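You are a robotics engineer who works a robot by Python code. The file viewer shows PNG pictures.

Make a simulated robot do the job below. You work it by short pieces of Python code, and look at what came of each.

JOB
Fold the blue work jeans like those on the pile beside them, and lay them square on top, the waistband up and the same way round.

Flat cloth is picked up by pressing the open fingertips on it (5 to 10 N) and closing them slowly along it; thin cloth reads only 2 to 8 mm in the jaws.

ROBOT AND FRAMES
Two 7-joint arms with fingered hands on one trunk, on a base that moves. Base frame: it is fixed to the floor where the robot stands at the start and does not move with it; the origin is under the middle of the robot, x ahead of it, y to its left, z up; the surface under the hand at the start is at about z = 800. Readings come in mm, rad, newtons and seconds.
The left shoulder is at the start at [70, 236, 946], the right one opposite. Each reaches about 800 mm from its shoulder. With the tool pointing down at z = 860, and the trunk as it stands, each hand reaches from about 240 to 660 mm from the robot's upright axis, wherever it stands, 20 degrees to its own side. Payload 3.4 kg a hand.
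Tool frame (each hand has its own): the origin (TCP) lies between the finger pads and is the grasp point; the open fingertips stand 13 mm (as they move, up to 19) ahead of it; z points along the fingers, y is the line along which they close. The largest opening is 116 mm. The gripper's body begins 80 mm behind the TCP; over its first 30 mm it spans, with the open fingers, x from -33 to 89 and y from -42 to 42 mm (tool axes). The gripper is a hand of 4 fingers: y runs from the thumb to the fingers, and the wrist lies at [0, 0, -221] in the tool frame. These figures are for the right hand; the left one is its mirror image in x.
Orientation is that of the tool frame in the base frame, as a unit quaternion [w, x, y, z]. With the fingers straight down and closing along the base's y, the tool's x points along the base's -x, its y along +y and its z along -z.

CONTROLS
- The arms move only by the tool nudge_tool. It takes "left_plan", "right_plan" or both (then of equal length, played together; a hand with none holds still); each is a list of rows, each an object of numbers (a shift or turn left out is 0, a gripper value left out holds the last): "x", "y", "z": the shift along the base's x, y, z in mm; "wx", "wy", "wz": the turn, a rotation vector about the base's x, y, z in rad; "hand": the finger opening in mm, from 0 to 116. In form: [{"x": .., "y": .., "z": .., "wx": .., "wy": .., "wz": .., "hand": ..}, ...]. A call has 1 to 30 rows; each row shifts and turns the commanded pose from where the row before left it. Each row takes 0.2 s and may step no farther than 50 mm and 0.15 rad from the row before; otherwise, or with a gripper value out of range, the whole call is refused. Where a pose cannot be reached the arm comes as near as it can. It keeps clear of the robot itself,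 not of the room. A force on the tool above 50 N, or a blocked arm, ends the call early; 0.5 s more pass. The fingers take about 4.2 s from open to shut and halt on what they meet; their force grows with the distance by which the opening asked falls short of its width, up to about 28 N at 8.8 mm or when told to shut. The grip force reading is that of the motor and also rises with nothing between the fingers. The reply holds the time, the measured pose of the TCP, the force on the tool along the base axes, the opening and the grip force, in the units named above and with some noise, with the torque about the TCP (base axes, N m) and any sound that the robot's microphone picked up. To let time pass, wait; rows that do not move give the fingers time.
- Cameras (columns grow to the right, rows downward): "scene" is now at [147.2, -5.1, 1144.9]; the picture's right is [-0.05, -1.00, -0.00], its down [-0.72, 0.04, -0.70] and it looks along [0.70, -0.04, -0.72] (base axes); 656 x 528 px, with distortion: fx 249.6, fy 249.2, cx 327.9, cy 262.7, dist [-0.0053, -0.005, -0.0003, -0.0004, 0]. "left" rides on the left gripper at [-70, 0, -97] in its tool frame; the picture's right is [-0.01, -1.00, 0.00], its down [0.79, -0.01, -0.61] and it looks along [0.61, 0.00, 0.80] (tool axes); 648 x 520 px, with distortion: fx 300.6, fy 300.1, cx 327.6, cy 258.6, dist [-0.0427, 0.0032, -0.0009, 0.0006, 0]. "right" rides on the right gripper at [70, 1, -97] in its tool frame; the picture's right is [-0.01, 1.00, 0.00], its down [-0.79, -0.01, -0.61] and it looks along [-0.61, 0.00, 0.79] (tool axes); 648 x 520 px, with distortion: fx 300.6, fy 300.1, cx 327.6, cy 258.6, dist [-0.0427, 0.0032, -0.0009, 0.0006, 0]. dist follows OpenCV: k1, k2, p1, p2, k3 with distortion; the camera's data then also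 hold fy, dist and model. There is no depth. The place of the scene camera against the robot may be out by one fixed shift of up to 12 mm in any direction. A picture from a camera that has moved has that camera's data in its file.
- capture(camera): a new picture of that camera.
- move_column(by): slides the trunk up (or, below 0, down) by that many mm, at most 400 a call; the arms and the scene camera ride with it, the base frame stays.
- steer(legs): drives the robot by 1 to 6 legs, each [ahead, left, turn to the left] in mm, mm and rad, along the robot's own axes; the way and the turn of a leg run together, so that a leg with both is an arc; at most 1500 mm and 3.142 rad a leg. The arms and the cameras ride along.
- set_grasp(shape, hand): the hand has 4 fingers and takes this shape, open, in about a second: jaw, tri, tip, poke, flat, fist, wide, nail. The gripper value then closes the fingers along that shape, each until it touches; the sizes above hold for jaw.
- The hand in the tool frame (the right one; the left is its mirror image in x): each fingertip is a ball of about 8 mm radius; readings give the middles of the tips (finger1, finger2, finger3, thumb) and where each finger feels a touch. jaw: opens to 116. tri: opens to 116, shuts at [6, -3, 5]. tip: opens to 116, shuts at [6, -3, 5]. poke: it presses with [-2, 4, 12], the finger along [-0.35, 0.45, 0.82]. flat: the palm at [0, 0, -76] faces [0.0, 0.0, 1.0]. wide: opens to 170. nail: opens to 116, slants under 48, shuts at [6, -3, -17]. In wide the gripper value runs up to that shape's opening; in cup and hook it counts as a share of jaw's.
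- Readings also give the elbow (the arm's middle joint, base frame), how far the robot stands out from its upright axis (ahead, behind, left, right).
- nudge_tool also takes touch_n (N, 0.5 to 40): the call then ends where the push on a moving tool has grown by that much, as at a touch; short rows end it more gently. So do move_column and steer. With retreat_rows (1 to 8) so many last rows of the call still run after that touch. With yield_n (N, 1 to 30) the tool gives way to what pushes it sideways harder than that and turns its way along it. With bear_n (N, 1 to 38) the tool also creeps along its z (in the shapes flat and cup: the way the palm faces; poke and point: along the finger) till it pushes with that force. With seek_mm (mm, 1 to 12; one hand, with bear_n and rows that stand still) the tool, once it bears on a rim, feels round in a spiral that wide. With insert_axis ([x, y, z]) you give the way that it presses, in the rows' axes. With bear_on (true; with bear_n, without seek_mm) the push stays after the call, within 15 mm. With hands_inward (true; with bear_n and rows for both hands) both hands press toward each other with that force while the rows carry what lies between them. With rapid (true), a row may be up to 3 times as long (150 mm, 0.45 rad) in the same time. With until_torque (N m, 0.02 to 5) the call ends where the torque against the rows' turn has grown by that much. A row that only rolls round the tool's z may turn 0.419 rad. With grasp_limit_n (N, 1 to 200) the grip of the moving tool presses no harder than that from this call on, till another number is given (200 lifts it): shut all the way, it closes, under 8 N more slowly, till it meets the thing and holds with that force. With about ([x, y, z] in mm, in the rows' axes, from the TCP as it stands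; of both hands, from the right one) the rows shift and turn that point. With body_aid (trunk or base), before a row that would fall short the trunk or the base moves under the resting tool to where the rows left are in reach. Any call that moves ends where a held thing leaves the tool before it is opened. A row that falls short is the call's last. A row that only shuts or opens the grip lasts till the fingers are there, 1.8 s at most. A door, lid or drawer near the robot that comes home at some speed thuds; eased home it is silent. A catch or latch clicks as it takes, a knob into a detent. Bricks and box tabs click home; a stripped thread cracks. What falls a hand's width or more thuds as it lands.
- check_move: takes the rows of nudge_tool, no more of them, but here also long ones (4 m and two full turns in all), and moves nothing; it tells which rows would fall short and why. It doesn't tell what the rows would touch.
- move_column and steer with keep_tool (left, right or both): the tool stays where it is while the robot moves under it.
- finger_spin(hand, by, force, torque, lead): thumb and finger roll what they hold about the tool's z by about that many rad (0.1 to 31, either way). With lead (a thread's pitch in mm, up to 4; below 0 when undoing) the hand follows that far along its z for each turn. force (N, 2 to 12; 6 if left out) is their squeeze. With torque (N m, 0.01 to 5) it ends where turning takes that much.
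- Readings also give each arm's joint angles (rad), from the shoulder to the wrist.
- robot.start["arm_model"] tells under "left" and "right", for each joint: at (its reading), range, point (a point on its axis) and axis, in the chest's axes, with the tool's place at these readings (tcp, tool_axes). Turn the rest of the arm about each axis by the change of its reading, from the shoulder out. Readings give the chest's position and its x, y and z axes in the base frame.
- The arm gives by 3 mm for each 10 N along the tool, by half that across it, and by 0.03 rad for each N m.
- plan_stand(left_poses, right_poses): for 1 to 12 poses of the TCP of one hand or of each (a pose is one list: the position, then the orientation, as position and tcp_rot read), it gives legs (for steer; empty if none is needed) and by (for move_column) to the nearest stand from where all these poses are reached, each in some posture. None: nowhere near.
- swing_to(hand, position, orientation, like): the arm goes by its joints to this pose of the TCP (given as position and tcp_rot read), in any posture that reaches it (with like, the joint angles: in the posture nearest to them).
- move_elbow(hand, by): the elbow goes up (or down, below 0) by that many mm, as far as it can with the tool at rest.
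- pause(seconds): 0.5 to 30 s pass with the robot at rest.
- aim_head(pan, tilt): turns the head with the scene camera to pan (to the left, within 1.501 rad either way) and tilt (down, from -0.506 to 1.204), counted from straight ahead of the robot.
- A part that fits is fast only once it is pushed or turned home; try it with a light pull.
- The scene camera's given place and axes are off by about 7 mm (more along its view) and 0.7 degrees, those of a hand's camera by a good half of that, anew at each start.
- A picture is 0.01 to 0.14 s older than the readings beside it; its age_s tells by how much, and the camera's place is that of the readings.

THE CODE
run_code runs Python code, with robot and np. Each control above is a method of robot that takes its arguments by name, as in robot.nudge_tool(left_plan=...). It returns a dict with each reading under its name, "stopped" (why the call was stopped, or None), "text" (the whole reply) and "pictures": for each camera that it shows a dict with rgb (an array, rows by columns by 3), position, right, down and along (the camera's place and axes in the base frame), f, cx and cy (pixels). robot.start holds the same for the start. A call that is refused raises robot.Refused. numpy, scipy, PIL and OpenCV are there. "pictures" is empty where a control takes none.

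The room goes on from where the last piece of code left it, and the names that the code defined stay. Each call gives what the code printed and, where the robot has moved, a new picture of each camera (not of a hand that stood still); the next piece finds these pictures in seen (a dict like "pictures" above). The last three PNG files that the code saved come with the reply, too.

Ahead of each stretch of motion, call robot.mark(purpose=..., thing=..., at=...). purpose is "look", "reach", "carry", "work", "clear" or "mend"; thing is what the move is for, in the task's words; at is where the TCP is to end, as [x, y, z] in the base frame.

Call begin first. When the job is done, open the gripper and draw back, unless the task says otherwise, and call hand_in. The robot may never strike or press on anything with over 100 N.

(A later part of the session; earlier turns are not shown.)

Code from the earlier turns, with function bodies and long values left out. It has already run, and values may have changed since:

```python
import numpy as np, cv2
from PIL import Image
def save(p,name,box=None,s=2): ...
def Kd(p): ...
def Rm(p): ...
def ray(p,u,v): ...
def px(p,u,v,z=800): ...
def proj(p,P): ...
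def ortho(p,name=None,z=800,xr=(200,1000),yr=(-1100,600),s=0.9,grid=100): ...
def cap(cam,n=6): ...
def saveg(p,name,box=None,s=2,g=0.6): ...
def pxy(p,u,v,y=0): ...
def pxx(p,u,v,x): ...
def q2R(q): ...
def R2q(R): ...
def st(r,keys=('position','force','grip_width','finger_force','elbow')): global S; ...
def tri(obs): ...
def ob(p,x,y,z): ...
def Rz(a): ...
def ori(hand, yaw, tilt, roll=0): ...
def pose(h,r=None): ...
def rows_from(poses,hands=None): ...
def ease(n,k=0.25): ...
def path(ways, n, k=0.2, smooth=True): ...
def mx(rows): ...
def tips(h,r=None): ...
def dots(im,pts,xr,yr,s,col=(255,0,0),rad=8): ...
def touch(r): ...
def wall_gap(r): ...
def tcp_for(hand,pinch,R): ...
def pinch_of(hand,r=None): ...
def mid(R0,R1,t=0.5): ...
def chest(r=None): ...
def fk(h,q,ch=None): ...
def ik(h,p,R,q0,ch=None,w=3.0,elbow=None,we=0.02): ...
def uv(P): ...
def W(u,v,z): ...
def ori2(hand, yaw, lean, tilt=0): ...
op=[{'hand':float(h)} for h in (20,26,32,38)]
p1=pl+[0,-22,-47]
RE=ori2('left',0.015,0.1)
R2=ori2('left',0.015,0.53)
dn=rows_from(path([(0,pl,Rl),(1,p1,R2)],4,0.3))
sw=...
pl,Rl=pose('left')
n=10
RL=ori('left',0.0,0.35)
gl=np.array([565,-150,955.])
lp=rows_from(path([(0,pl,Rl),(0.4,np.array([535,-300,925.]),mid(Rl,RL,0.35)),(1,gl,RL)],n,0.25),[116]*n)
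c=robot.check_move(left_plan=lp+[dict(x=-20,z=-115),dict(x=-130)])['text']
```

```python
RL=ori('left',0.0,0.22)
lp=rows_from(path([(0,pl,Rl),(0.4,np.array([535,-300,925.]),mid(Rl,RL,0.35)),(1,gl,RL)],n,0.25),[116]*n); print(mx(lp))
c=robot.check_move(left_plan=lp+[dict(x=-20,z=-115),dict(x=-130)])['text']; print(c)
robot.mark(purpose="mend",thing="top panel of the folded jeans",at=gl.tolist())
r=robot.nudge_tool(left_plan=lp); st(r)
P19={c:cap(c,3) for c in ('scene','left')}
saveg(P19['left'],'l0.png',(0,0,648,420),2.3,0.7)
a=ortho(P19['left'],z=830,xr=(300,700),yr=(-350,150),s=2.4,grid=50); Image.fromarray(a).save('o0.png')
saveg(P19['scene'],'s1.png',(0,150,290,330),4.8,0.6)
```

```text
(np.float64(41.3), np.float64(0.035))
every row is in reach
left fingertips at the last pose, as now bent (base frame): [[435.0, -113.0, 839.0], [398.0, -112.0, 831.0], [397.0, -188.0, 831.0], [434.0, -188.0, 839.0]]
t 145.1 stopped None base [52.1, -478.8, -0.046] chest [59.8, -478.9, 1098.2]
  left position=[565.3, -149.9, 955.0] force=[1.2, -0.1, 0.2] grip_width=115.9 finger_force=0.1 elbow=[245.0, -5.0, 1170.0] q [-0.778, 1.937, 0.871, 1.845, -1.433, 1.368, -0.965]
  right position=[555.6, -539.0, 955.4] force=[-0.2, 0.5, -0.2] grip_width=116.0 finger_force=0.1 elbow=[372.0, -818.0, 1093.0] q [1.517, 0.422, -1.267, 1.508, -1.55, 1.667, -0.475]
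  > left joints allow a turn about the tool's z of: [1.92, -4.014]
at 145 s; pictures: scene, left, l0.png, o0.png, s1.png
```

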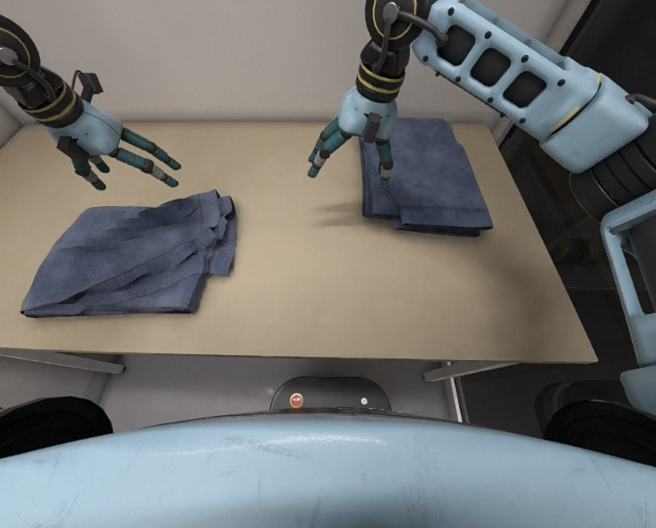

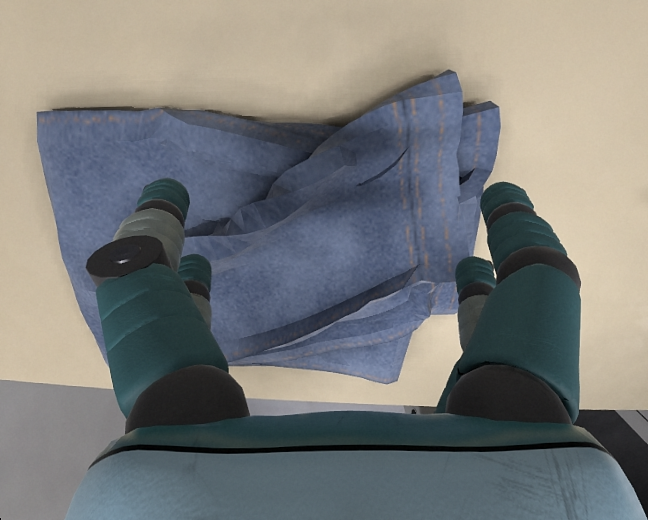

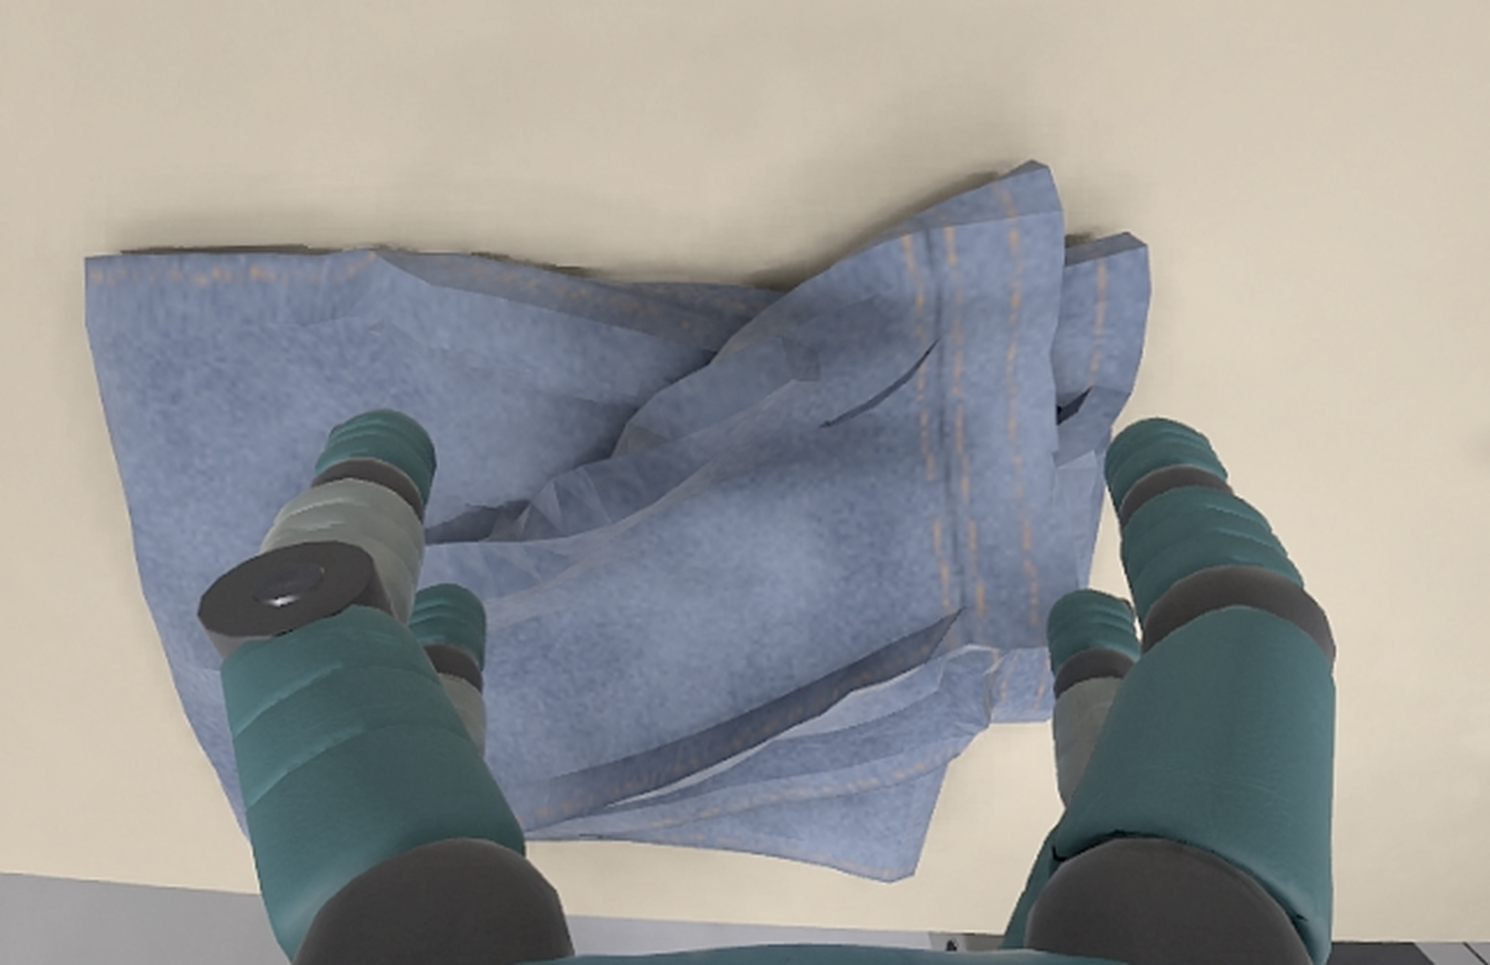

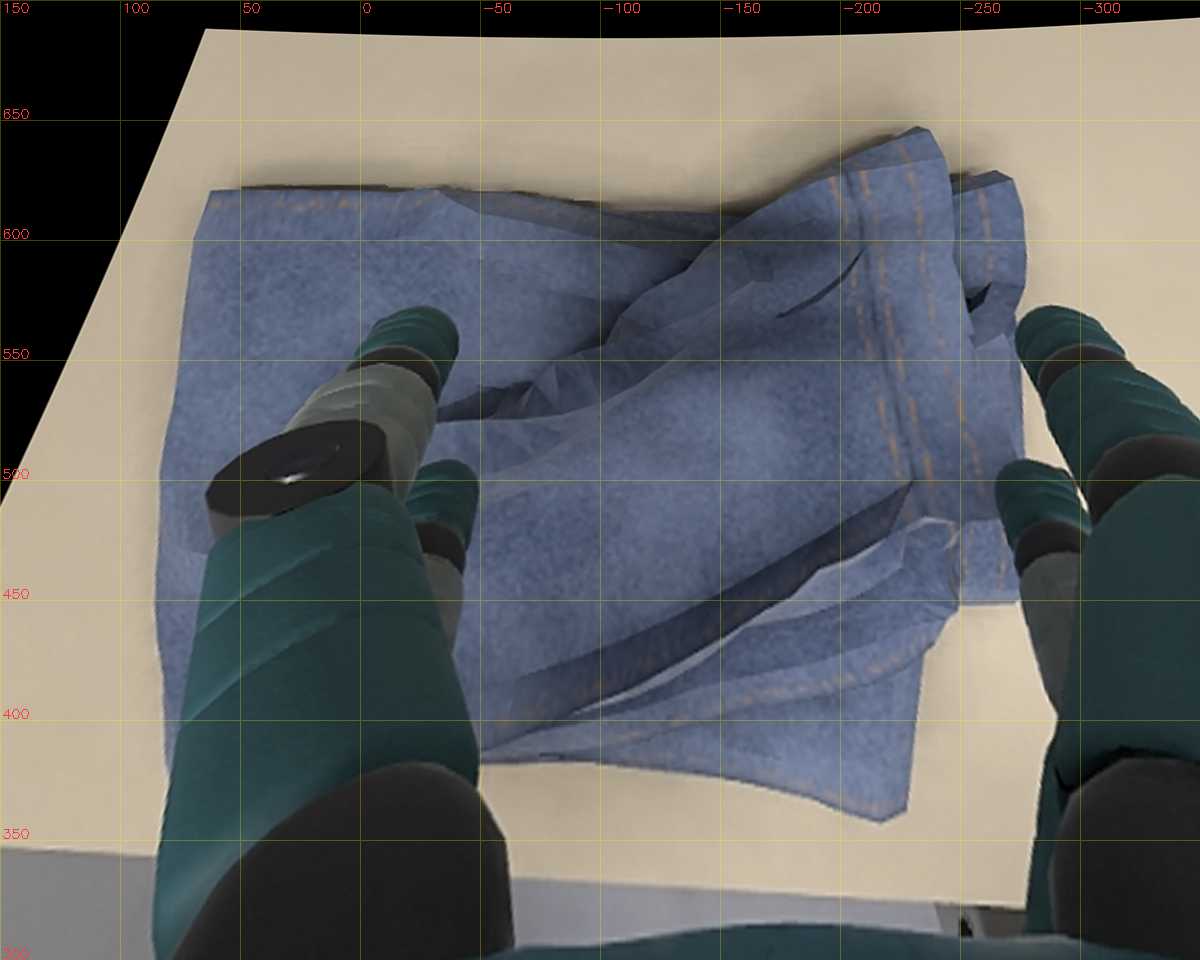

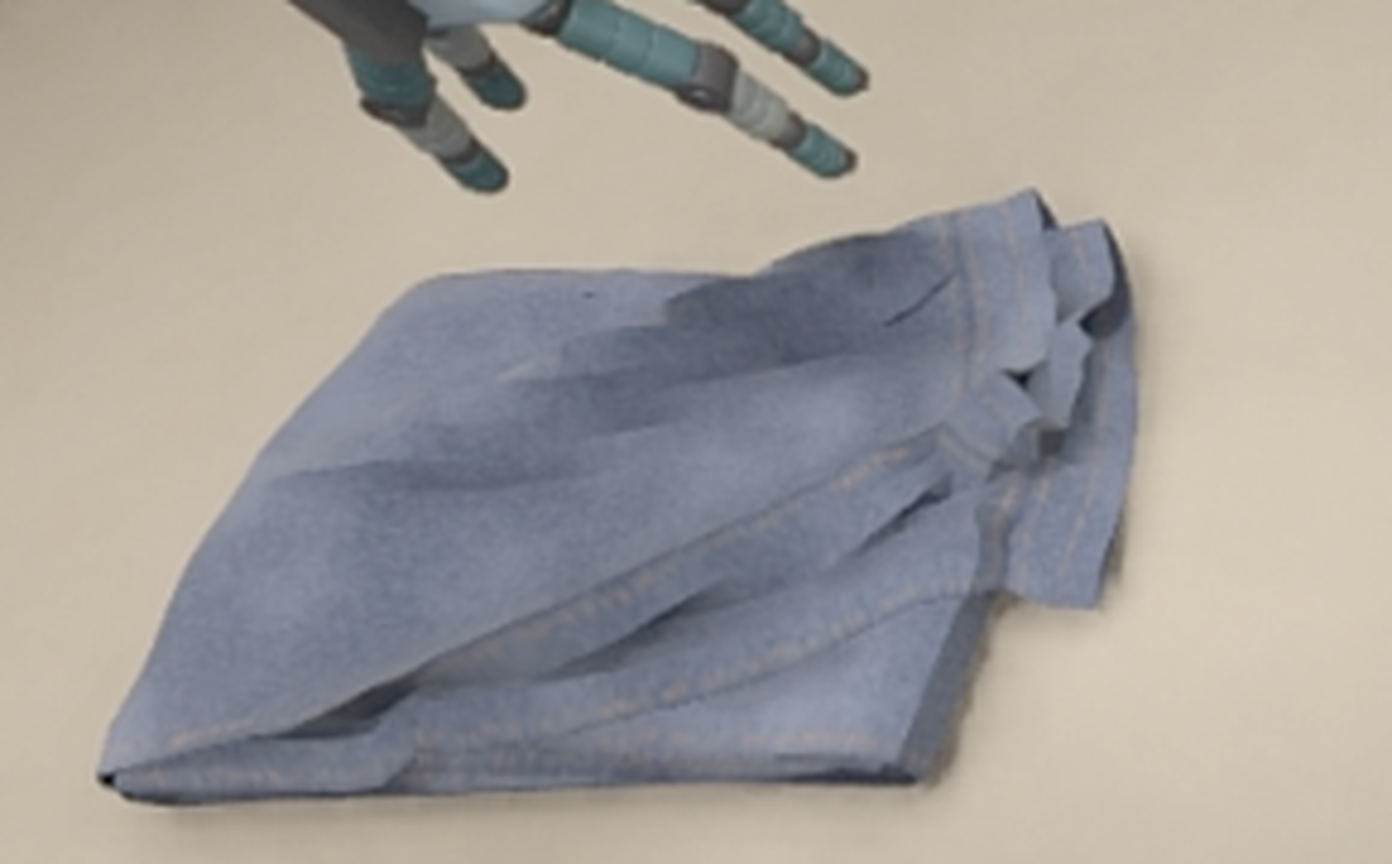

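```python
pl,Rl=pose('left'); n=7
RL=ori('left',0.43,0.25)
gl=tcp_for('left',[510,-157,858],RL)
lp=rows_from(path([(0,pl,Rl),(1,gl,RL)],n,0.25)); print(mx(lp))
robot.mark(purpose="mend",thing="top panel of the folded jeans",at=(gl+[-30,-12,-28]).round().tolist())
r=robot.nudge_tool(left_plan=lp); st(r)
r=robot.nudge_tool(left_plan=[dict(z=-4)]*4+[dict(z=-2)]*10,touch_n=3); st(r); print(tips('left').round(1))
a=ortho(cap('left',2),z=825,xr=(350,700),yr=(-330,50),s=2,grid=50); dots(a,tips('left'),(350,700),(-330,50),2)
if r['stopped']:
    pl,Rl=pose('left')
    r=robot.nudge_tool(left_plan=[dict(wz=-0.02)]*6,about=(np.array([400,90,pl[2]])-pl).tolist()); st(r); print(tips('left').round(1))
    b=ortho(cap('left',2),z=825,xr=(350,700),yr=(-330,50),s=2,grid=50); dots(b,tips('left'),(350,700),(-330,50),2)
    Image.fromarray(np.hstack([a,b])).save('o0.png')
saveg(cap('scene',3),'s1.png',(0,150,290,330),4.8,0.6)
```

```text
(np.float64(18.3), np.float64(0.081))
t 147.0 stopped None base [52.1, -478.8, -0.046] chest [59.7, -478.9, 1098.2]
  left position=[525.6, -150.4, 866.4] force=[1.0, -0.2, 0.2] grip_width=115.9 finger_force=0.1 elbow=[234.0, 6.0, 1146.0] q [-0.833, 1.857, 0.705, 2.075, -1.714, 1.257, -0.337]
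  right position=[555.7, -539.1, 955.4] force=[-0.5, 0.6, -0.4] grip_width=116.0 finger_force=0.1 elbow=[372.0, -818.0, 1093.0] q [1.517, 0.422, -1.267, 1.506, -1.55, 1.667, -0.475]
  > left joints allow a turn about the tool's z of: [2.618, -3.316]
t 150.5 stopped stopped in row 14 (left hand): the force on the tool changed by as much as was asked; the commanded pose now lies on the row's line, as far along as the tool got base [52.1, -478.8, -0.046] chest [59.5, -478.9, 1098.3]
  left position=[525.9, -150.7, 835.3] force=[1.1, 0.2, 3.0] grip_width=115.6 finger_force=0.1 elbow=[243.0, 3.0, 1143.0] q [-0.902, 1.883, 0.67, 2.059, -1.766, 1.169, -0.304]
  right position=[555.6, -539.0, 955.3] force=[-0.8, 0.6, -0.1] grip_width=116.0 finger_force=0.0 elbow=[372.0, -818.0, 1093.0] q [1.515, 0.422, -1.267, 1.506, -1.552, 1.667, -0.475]
  > left joints allow a turn about the tool's z of: [2.618, -3.316]
  > stopped in row 14 (left hand): the force on the tool changed by as much as was asked; the commanded pose now lies on the row's line, as far along as the tool got
[[ 516.1  -82.8  835.7]
 [ 483.   -98.   826. ]
 [ 537.4 -217.6  826.8]
 [ 571.  -202.5  834.6]]
t 152.2 stopped None base [52.1, -478.8, -0.046] chest [59.7, -479.0, 1097.8]
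  left position=[496.4, -163.7, 835.1] force=[2.9, 0.7, 4.9] grip_width=115.7 finger_force=0.1 elbow=[221.0, 12.0, 1136.0] q [-0.768, 1.798, 0.548, 2.201, -1.822, 1.185, -0.363]
  right position=[555.8, -539.2, 955.3] force=[-0.8, 0.6, -0.1] grip_width=116.0 finger_force=0.0 elbow=[372.0, -818.0, 1092.0] q [1.517, 0.422, -1.267, 1.506, -1.55, 1.669, -0.475]
  > left joints allow a turn about the tool's z of: [2.618, -3.316]
[[ 494.7  -95.2  835.7]
 [ 460.  -106.3  825.8]
 [ 500.1 -232.6  826.7]
 [ 535.  -220.4  834.4]]
at 153 s; pictures: scene, left, o0.png, s1.png
```

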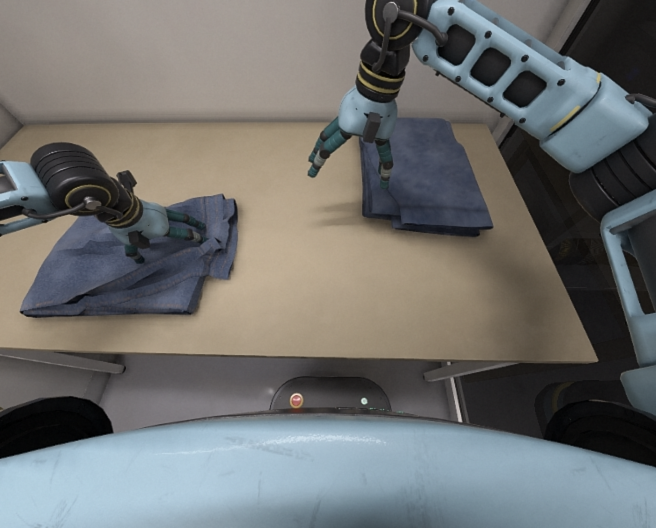

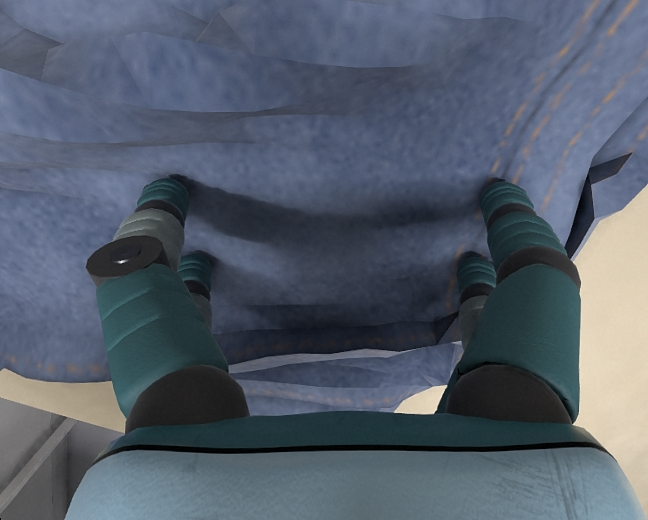

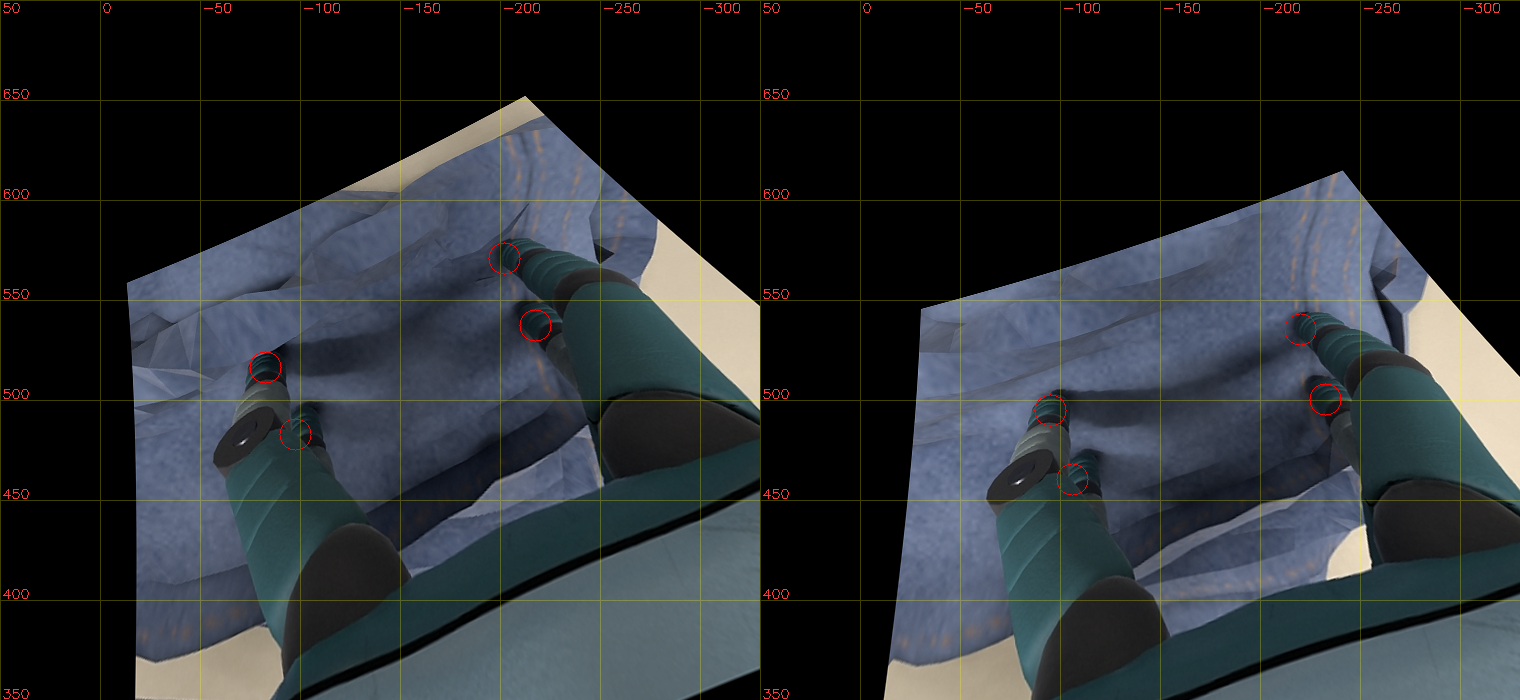

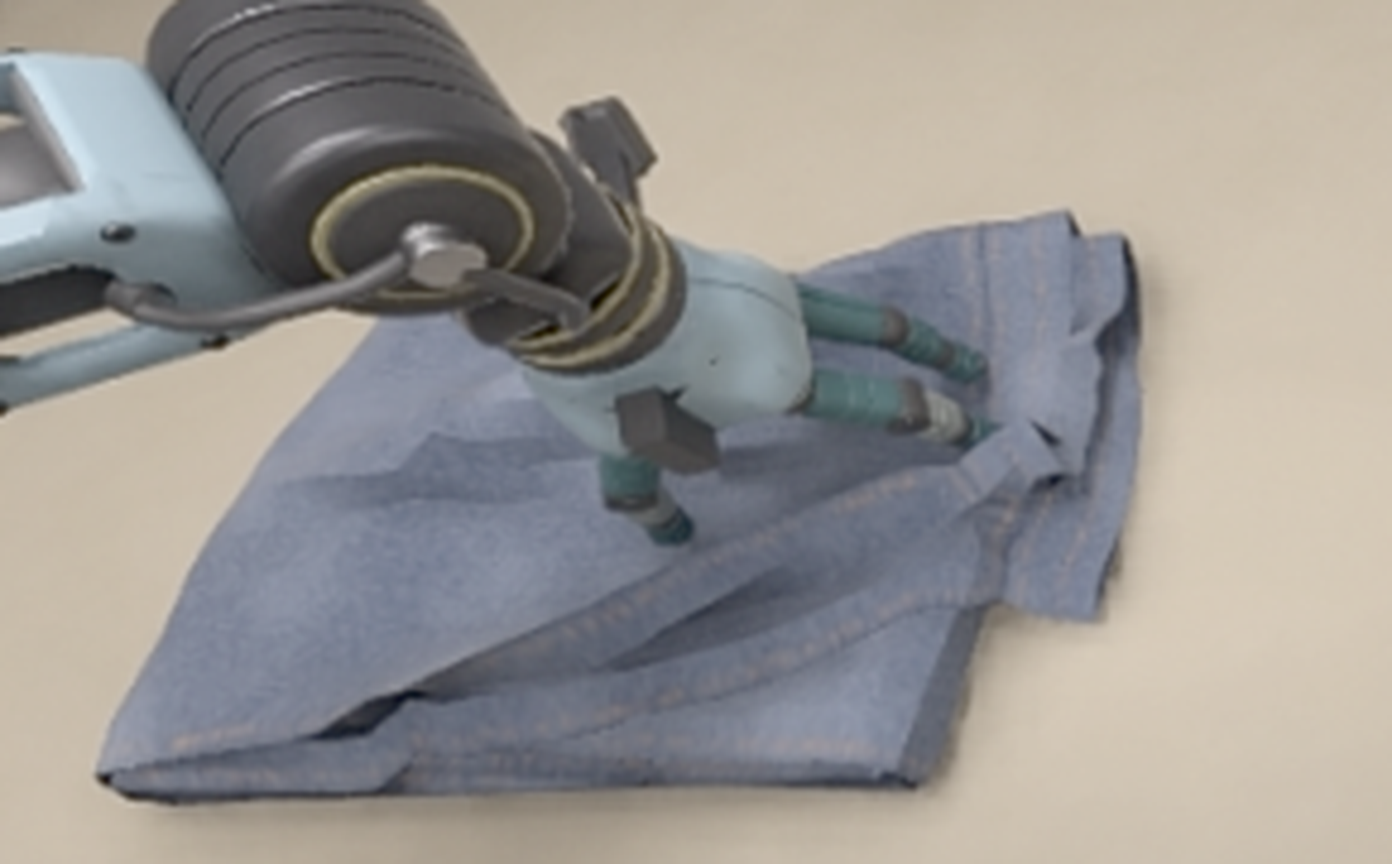

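```python
pl,Rl=pose('left')
robot.mark(purpose="mend",thing="top panel of the folded jeans",at=(pl+[-42,-8,1]).round().tolist())
r=robot.nudge_tool(left_plan=[dict(x=-6,y=-1.2,wz=-0.018,z=0.2)]*7); st(r); print(tips('left').round(1))
b=ortho(cap('left',2),z=825,xr=(300,650),yr=(-330,50),s=2,grid=50); dots(b,tips('left'),(300,650),(-330,50),2)
Image.fromarray(b).save('o0.png')
saveg(cap('scene',3),'s1.png',(0,150,290,330),4.8,0.6)
```

```text
t 154.6 stopped None base [52.1, -478.8, -0.046] chest [59.3, -479.0, 1097.7]
  left position=[454.1, -172.1, 836.7] force=[2.7, 0.1, 3.0] grip_width=115.9 finger_force=0.0 elbow=[176.0, 25.0, 1090.0] q [-0.686, 1.557, 0.515, 2.368, -1.918, 1.328, -0.503]
  right position=[555.6, -539.2, 955.4] force=[-0.7, 0.7, 0.0] grip_width=116.0 finger_force=0.1 elbow=[372.0, -818.0, 1092.0] q [1.517, 0.422, -1.267, 1.504, -1.55, 1.669, -0.476]
  > left joints allow a turn about the tool's z of: [2.443, -3.491]
[[ 461.1 -103.9  836.8]
 [ 425.2 -110.6  827.2]
 [ 448.9 -240.3  827.3]
 [ 485.2 -233.3  836.3]]
at 155 s; pictures: scene, left, o0.png, s1.png
```

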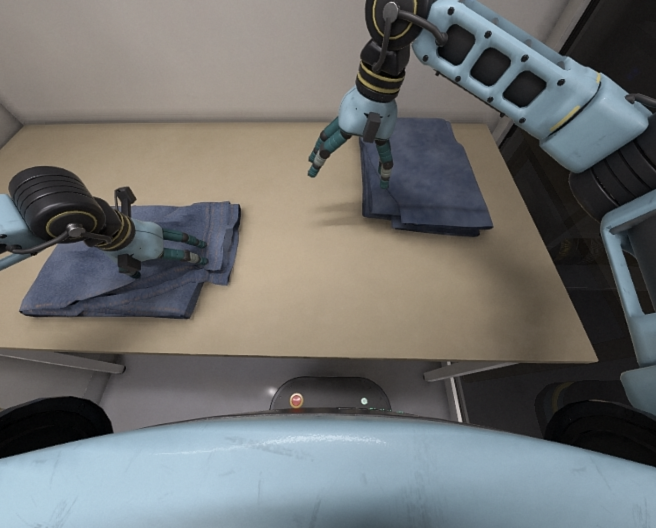

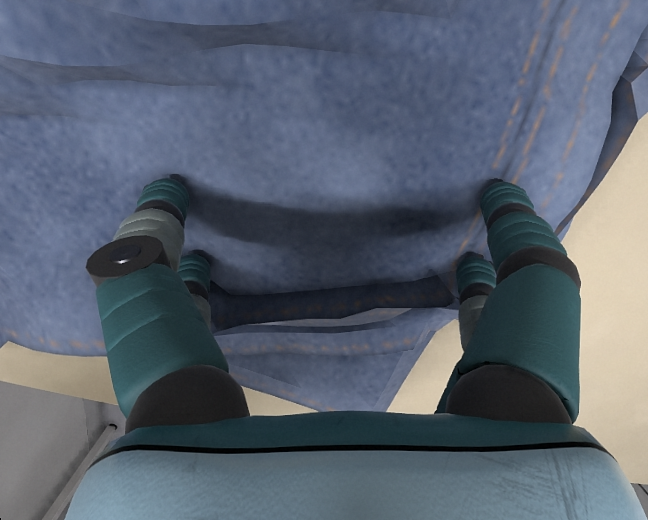

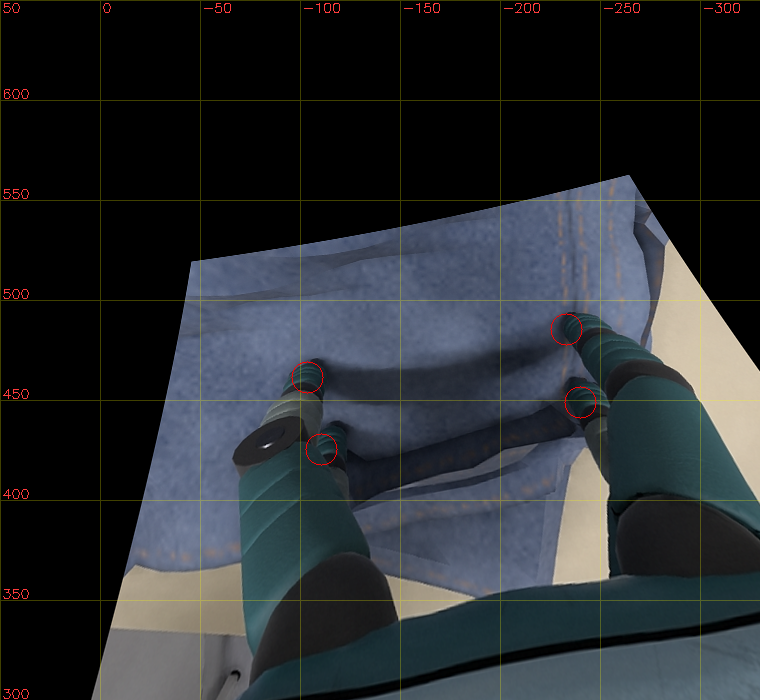

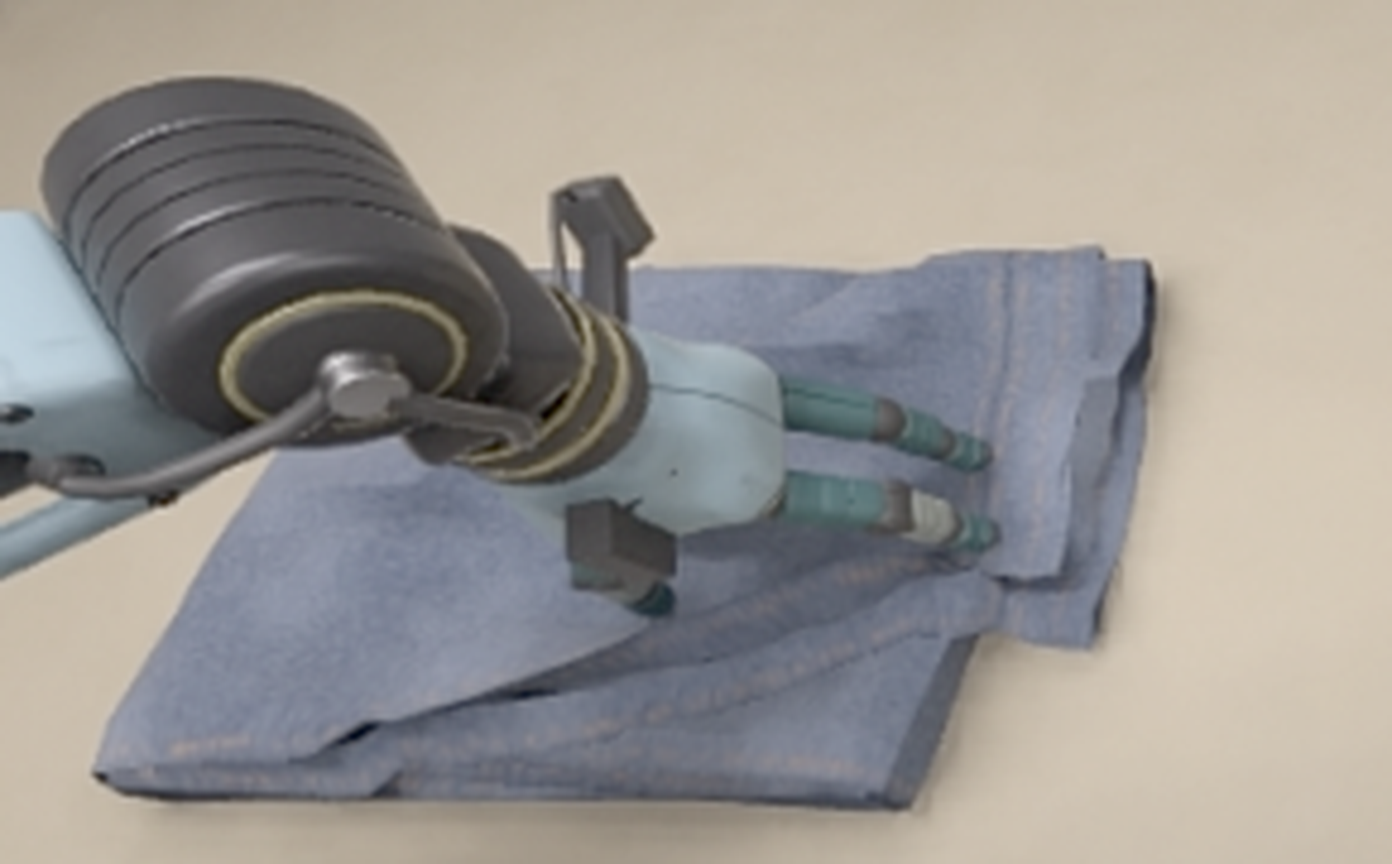

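```python
pl,Rl=pose('left'); n=9
RL=ori('left',0.0,0.25); gl=np.array([540,-60,1010.])
lp=rows_from(path([(0,pl,Rl),(0.35,pl+[4,8,60],mid(Rl,RL,0.2)),(1,gl,RL)],n,0.25)); print(mx(lp))
robot.mark(purpose="clear",thing="folded jeans",at=gl.tolist())
r=robot.nudge_tool(left_plan=lp); st(r)
P20={c:cap(c,3) for c in ('scene','left','right')}
saveg(P20['left'],'l0.png',(100,60,648,400),2.6,0.7)
a=ortho(P20['left'],z=825,xr=(300,700),yr=(-350,150),s=1.6,grid=50);b=ortho(P20['scene'],z=825,xr=(300,700),yr=(-350,150),s=1.6,grid=50); Image.fromarray(np.hstack([a,b])).save('o0.png')
saveg(P20['scene'],'s1.png',(0,150,290,330),4.8,0.6)
```

```text
(np.float64(46.4), np.float64(0.033))
t 157.0 stopped None base [52.1, -478.8, -0.046] chest [59.6, -478.6, 1097.7]
  left position=[539.4, -59.8, 1010.0] force=[0.7, -0.1, 0.7] grip_width=115.8 finger_force=0.0 elbow=[197.0, 17.0, 1148.0] q [-0.424, 1.742, 0.71, 1.77, -1.45, 1.573, -1.218]
  right position=[555.6, -539.1, 955.5] force=[-0.8, 0.7, -0.1] grip_width=116.0 finger_force=0.1 elbow=[372.0, -818.0, 1092.0] q [1.517, 0.422, -1.265, 1.506, -1.55, 1.669, -0.475]
  > left joints allow a turn about the tool's z of: [1.745, -4.189]
at 157 s; pictures: scene, left, l0.png, o0.png, s1.png
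```

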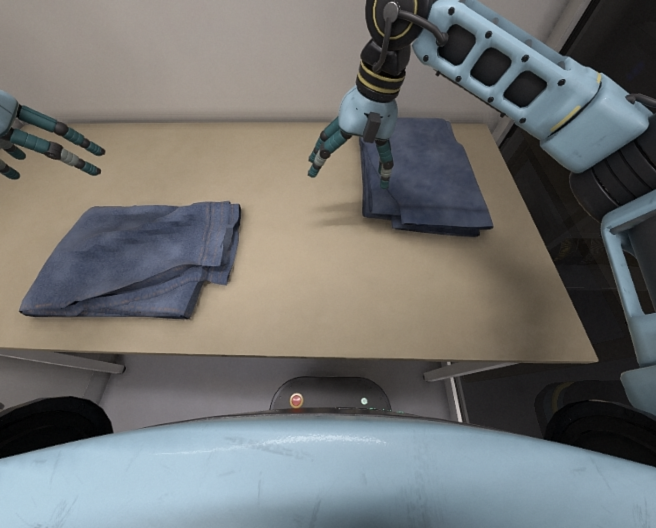

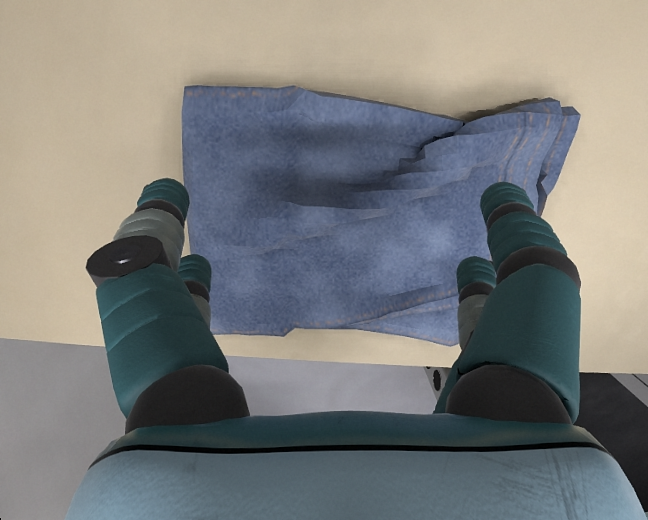

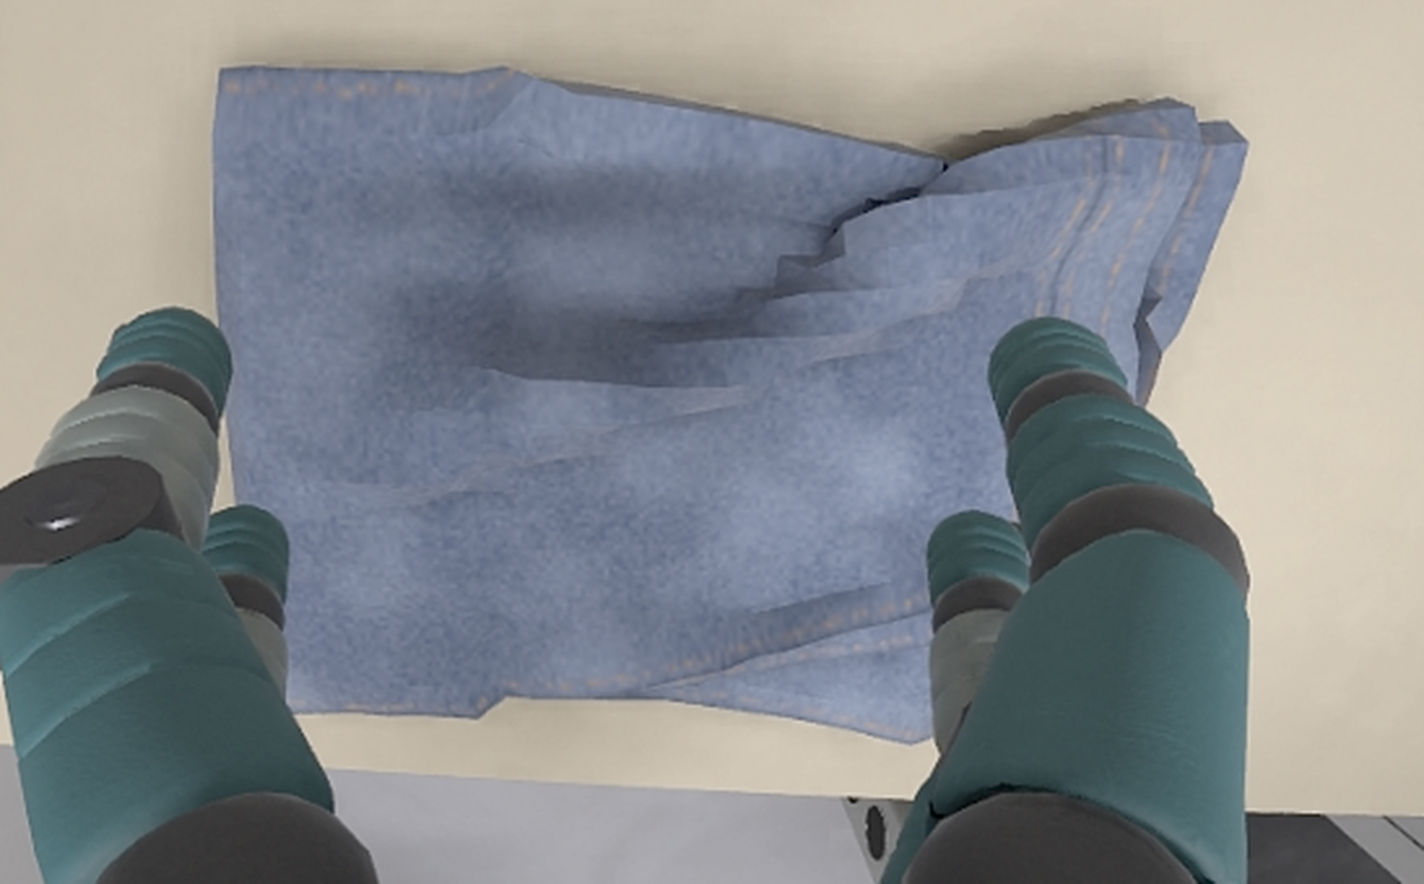

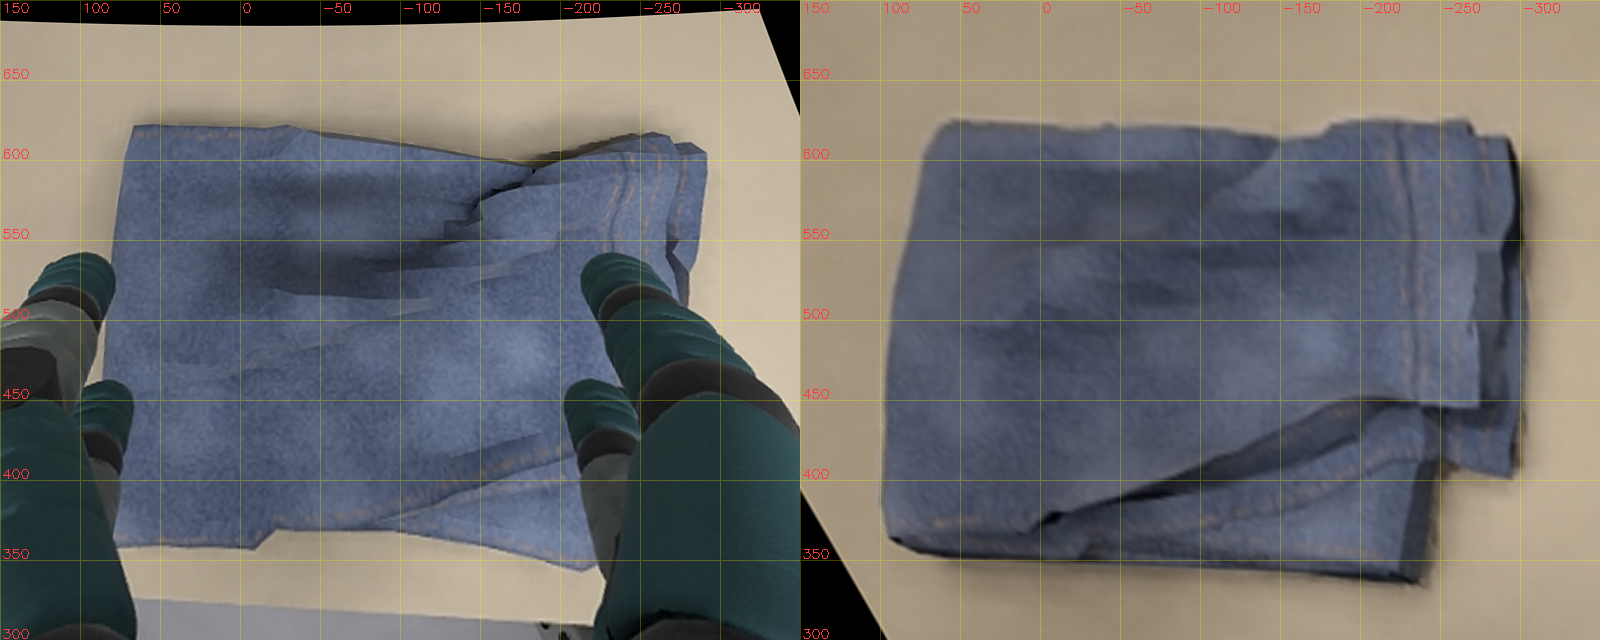

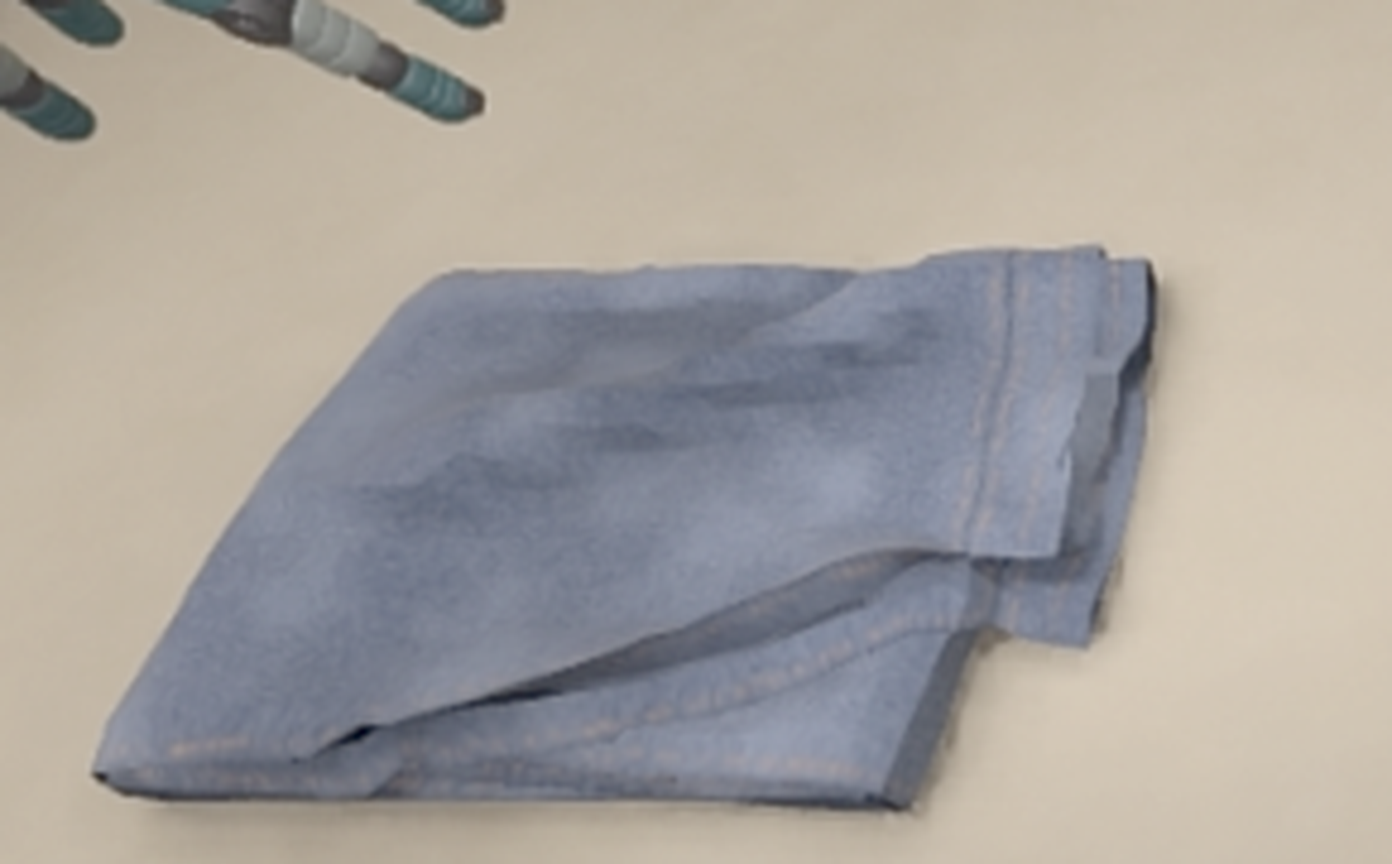

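```python
pr,Rr=pose('right'); n=10
RR=ori2('right',-0.08,0.6); gr=np.array([488,-325,868.])
rp=rows_from(path([(0,pr,Rr),(1,gr,RR)],n,0.25),[96]*n); print(mx(rp))
c=robot.check_move(right_plan=rp+[dict(z=-25),dict(y=100)])['text']; print(c)
if c.startswith('every'):
    robot.mark(purpose="reach",thing="folded jeans, waistband end",at=gr.tolist())
    r=robot.nudge_tool(right_plan=rp); st(r); print(tips('right').round())
    P21={c:cap(c,4) for c in ('scene','right')}
    saveg(P21['right'],'r0.png',(0,0,560,440),2.5,0.6)
    saveg(P21['scene'],'s1.png',(150,180,300,330),8,0.6)
```

```text
(np.float64(31.7), np.float64(0.053))
every row is in reach
right fingertips at the last pose, as now bent (base frame): [[503.0, -278.0, 802.0], [465.0, -275.0, 801.0], [474.0, -166.0, 876.0], [511.0, -170.0, 876.0]]
t 159.5 stopped None base [52.1, -478.8, -0.046] chest [59.4, -478.0, 1097.7]
  left position=[539.4, -60.0, 1009.7] force=[0.6, -0.3, 0.7] grip_width=115.8 finger_force=0.1 elbow=[197.0, 17.0, 1148.0] q [-0.424, 1.742, 0.71, 1.773, -1.454, 1.571, -1.215]
  right position=[487.4, -324.9, 867.4] force=[-0.3, 1.5, -0.1] grip_width=95.8 finger_force=0.1 elbow=[377.0, -737.0, 1015.1] q [1.243, 0.122, -1.363, 1.56, -1.805, 1.134, -0.171]
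  > right joints allow a turn about the tool's z of: [3.491, -2.793]
[[ 503. -370.  833.]
 [ 465. -367.  833.]
 [ 473. -274.  895.]
 [ 510. -277.  895.]]
at 159 s; pictures: scene, right, r0.png, s1.png
```

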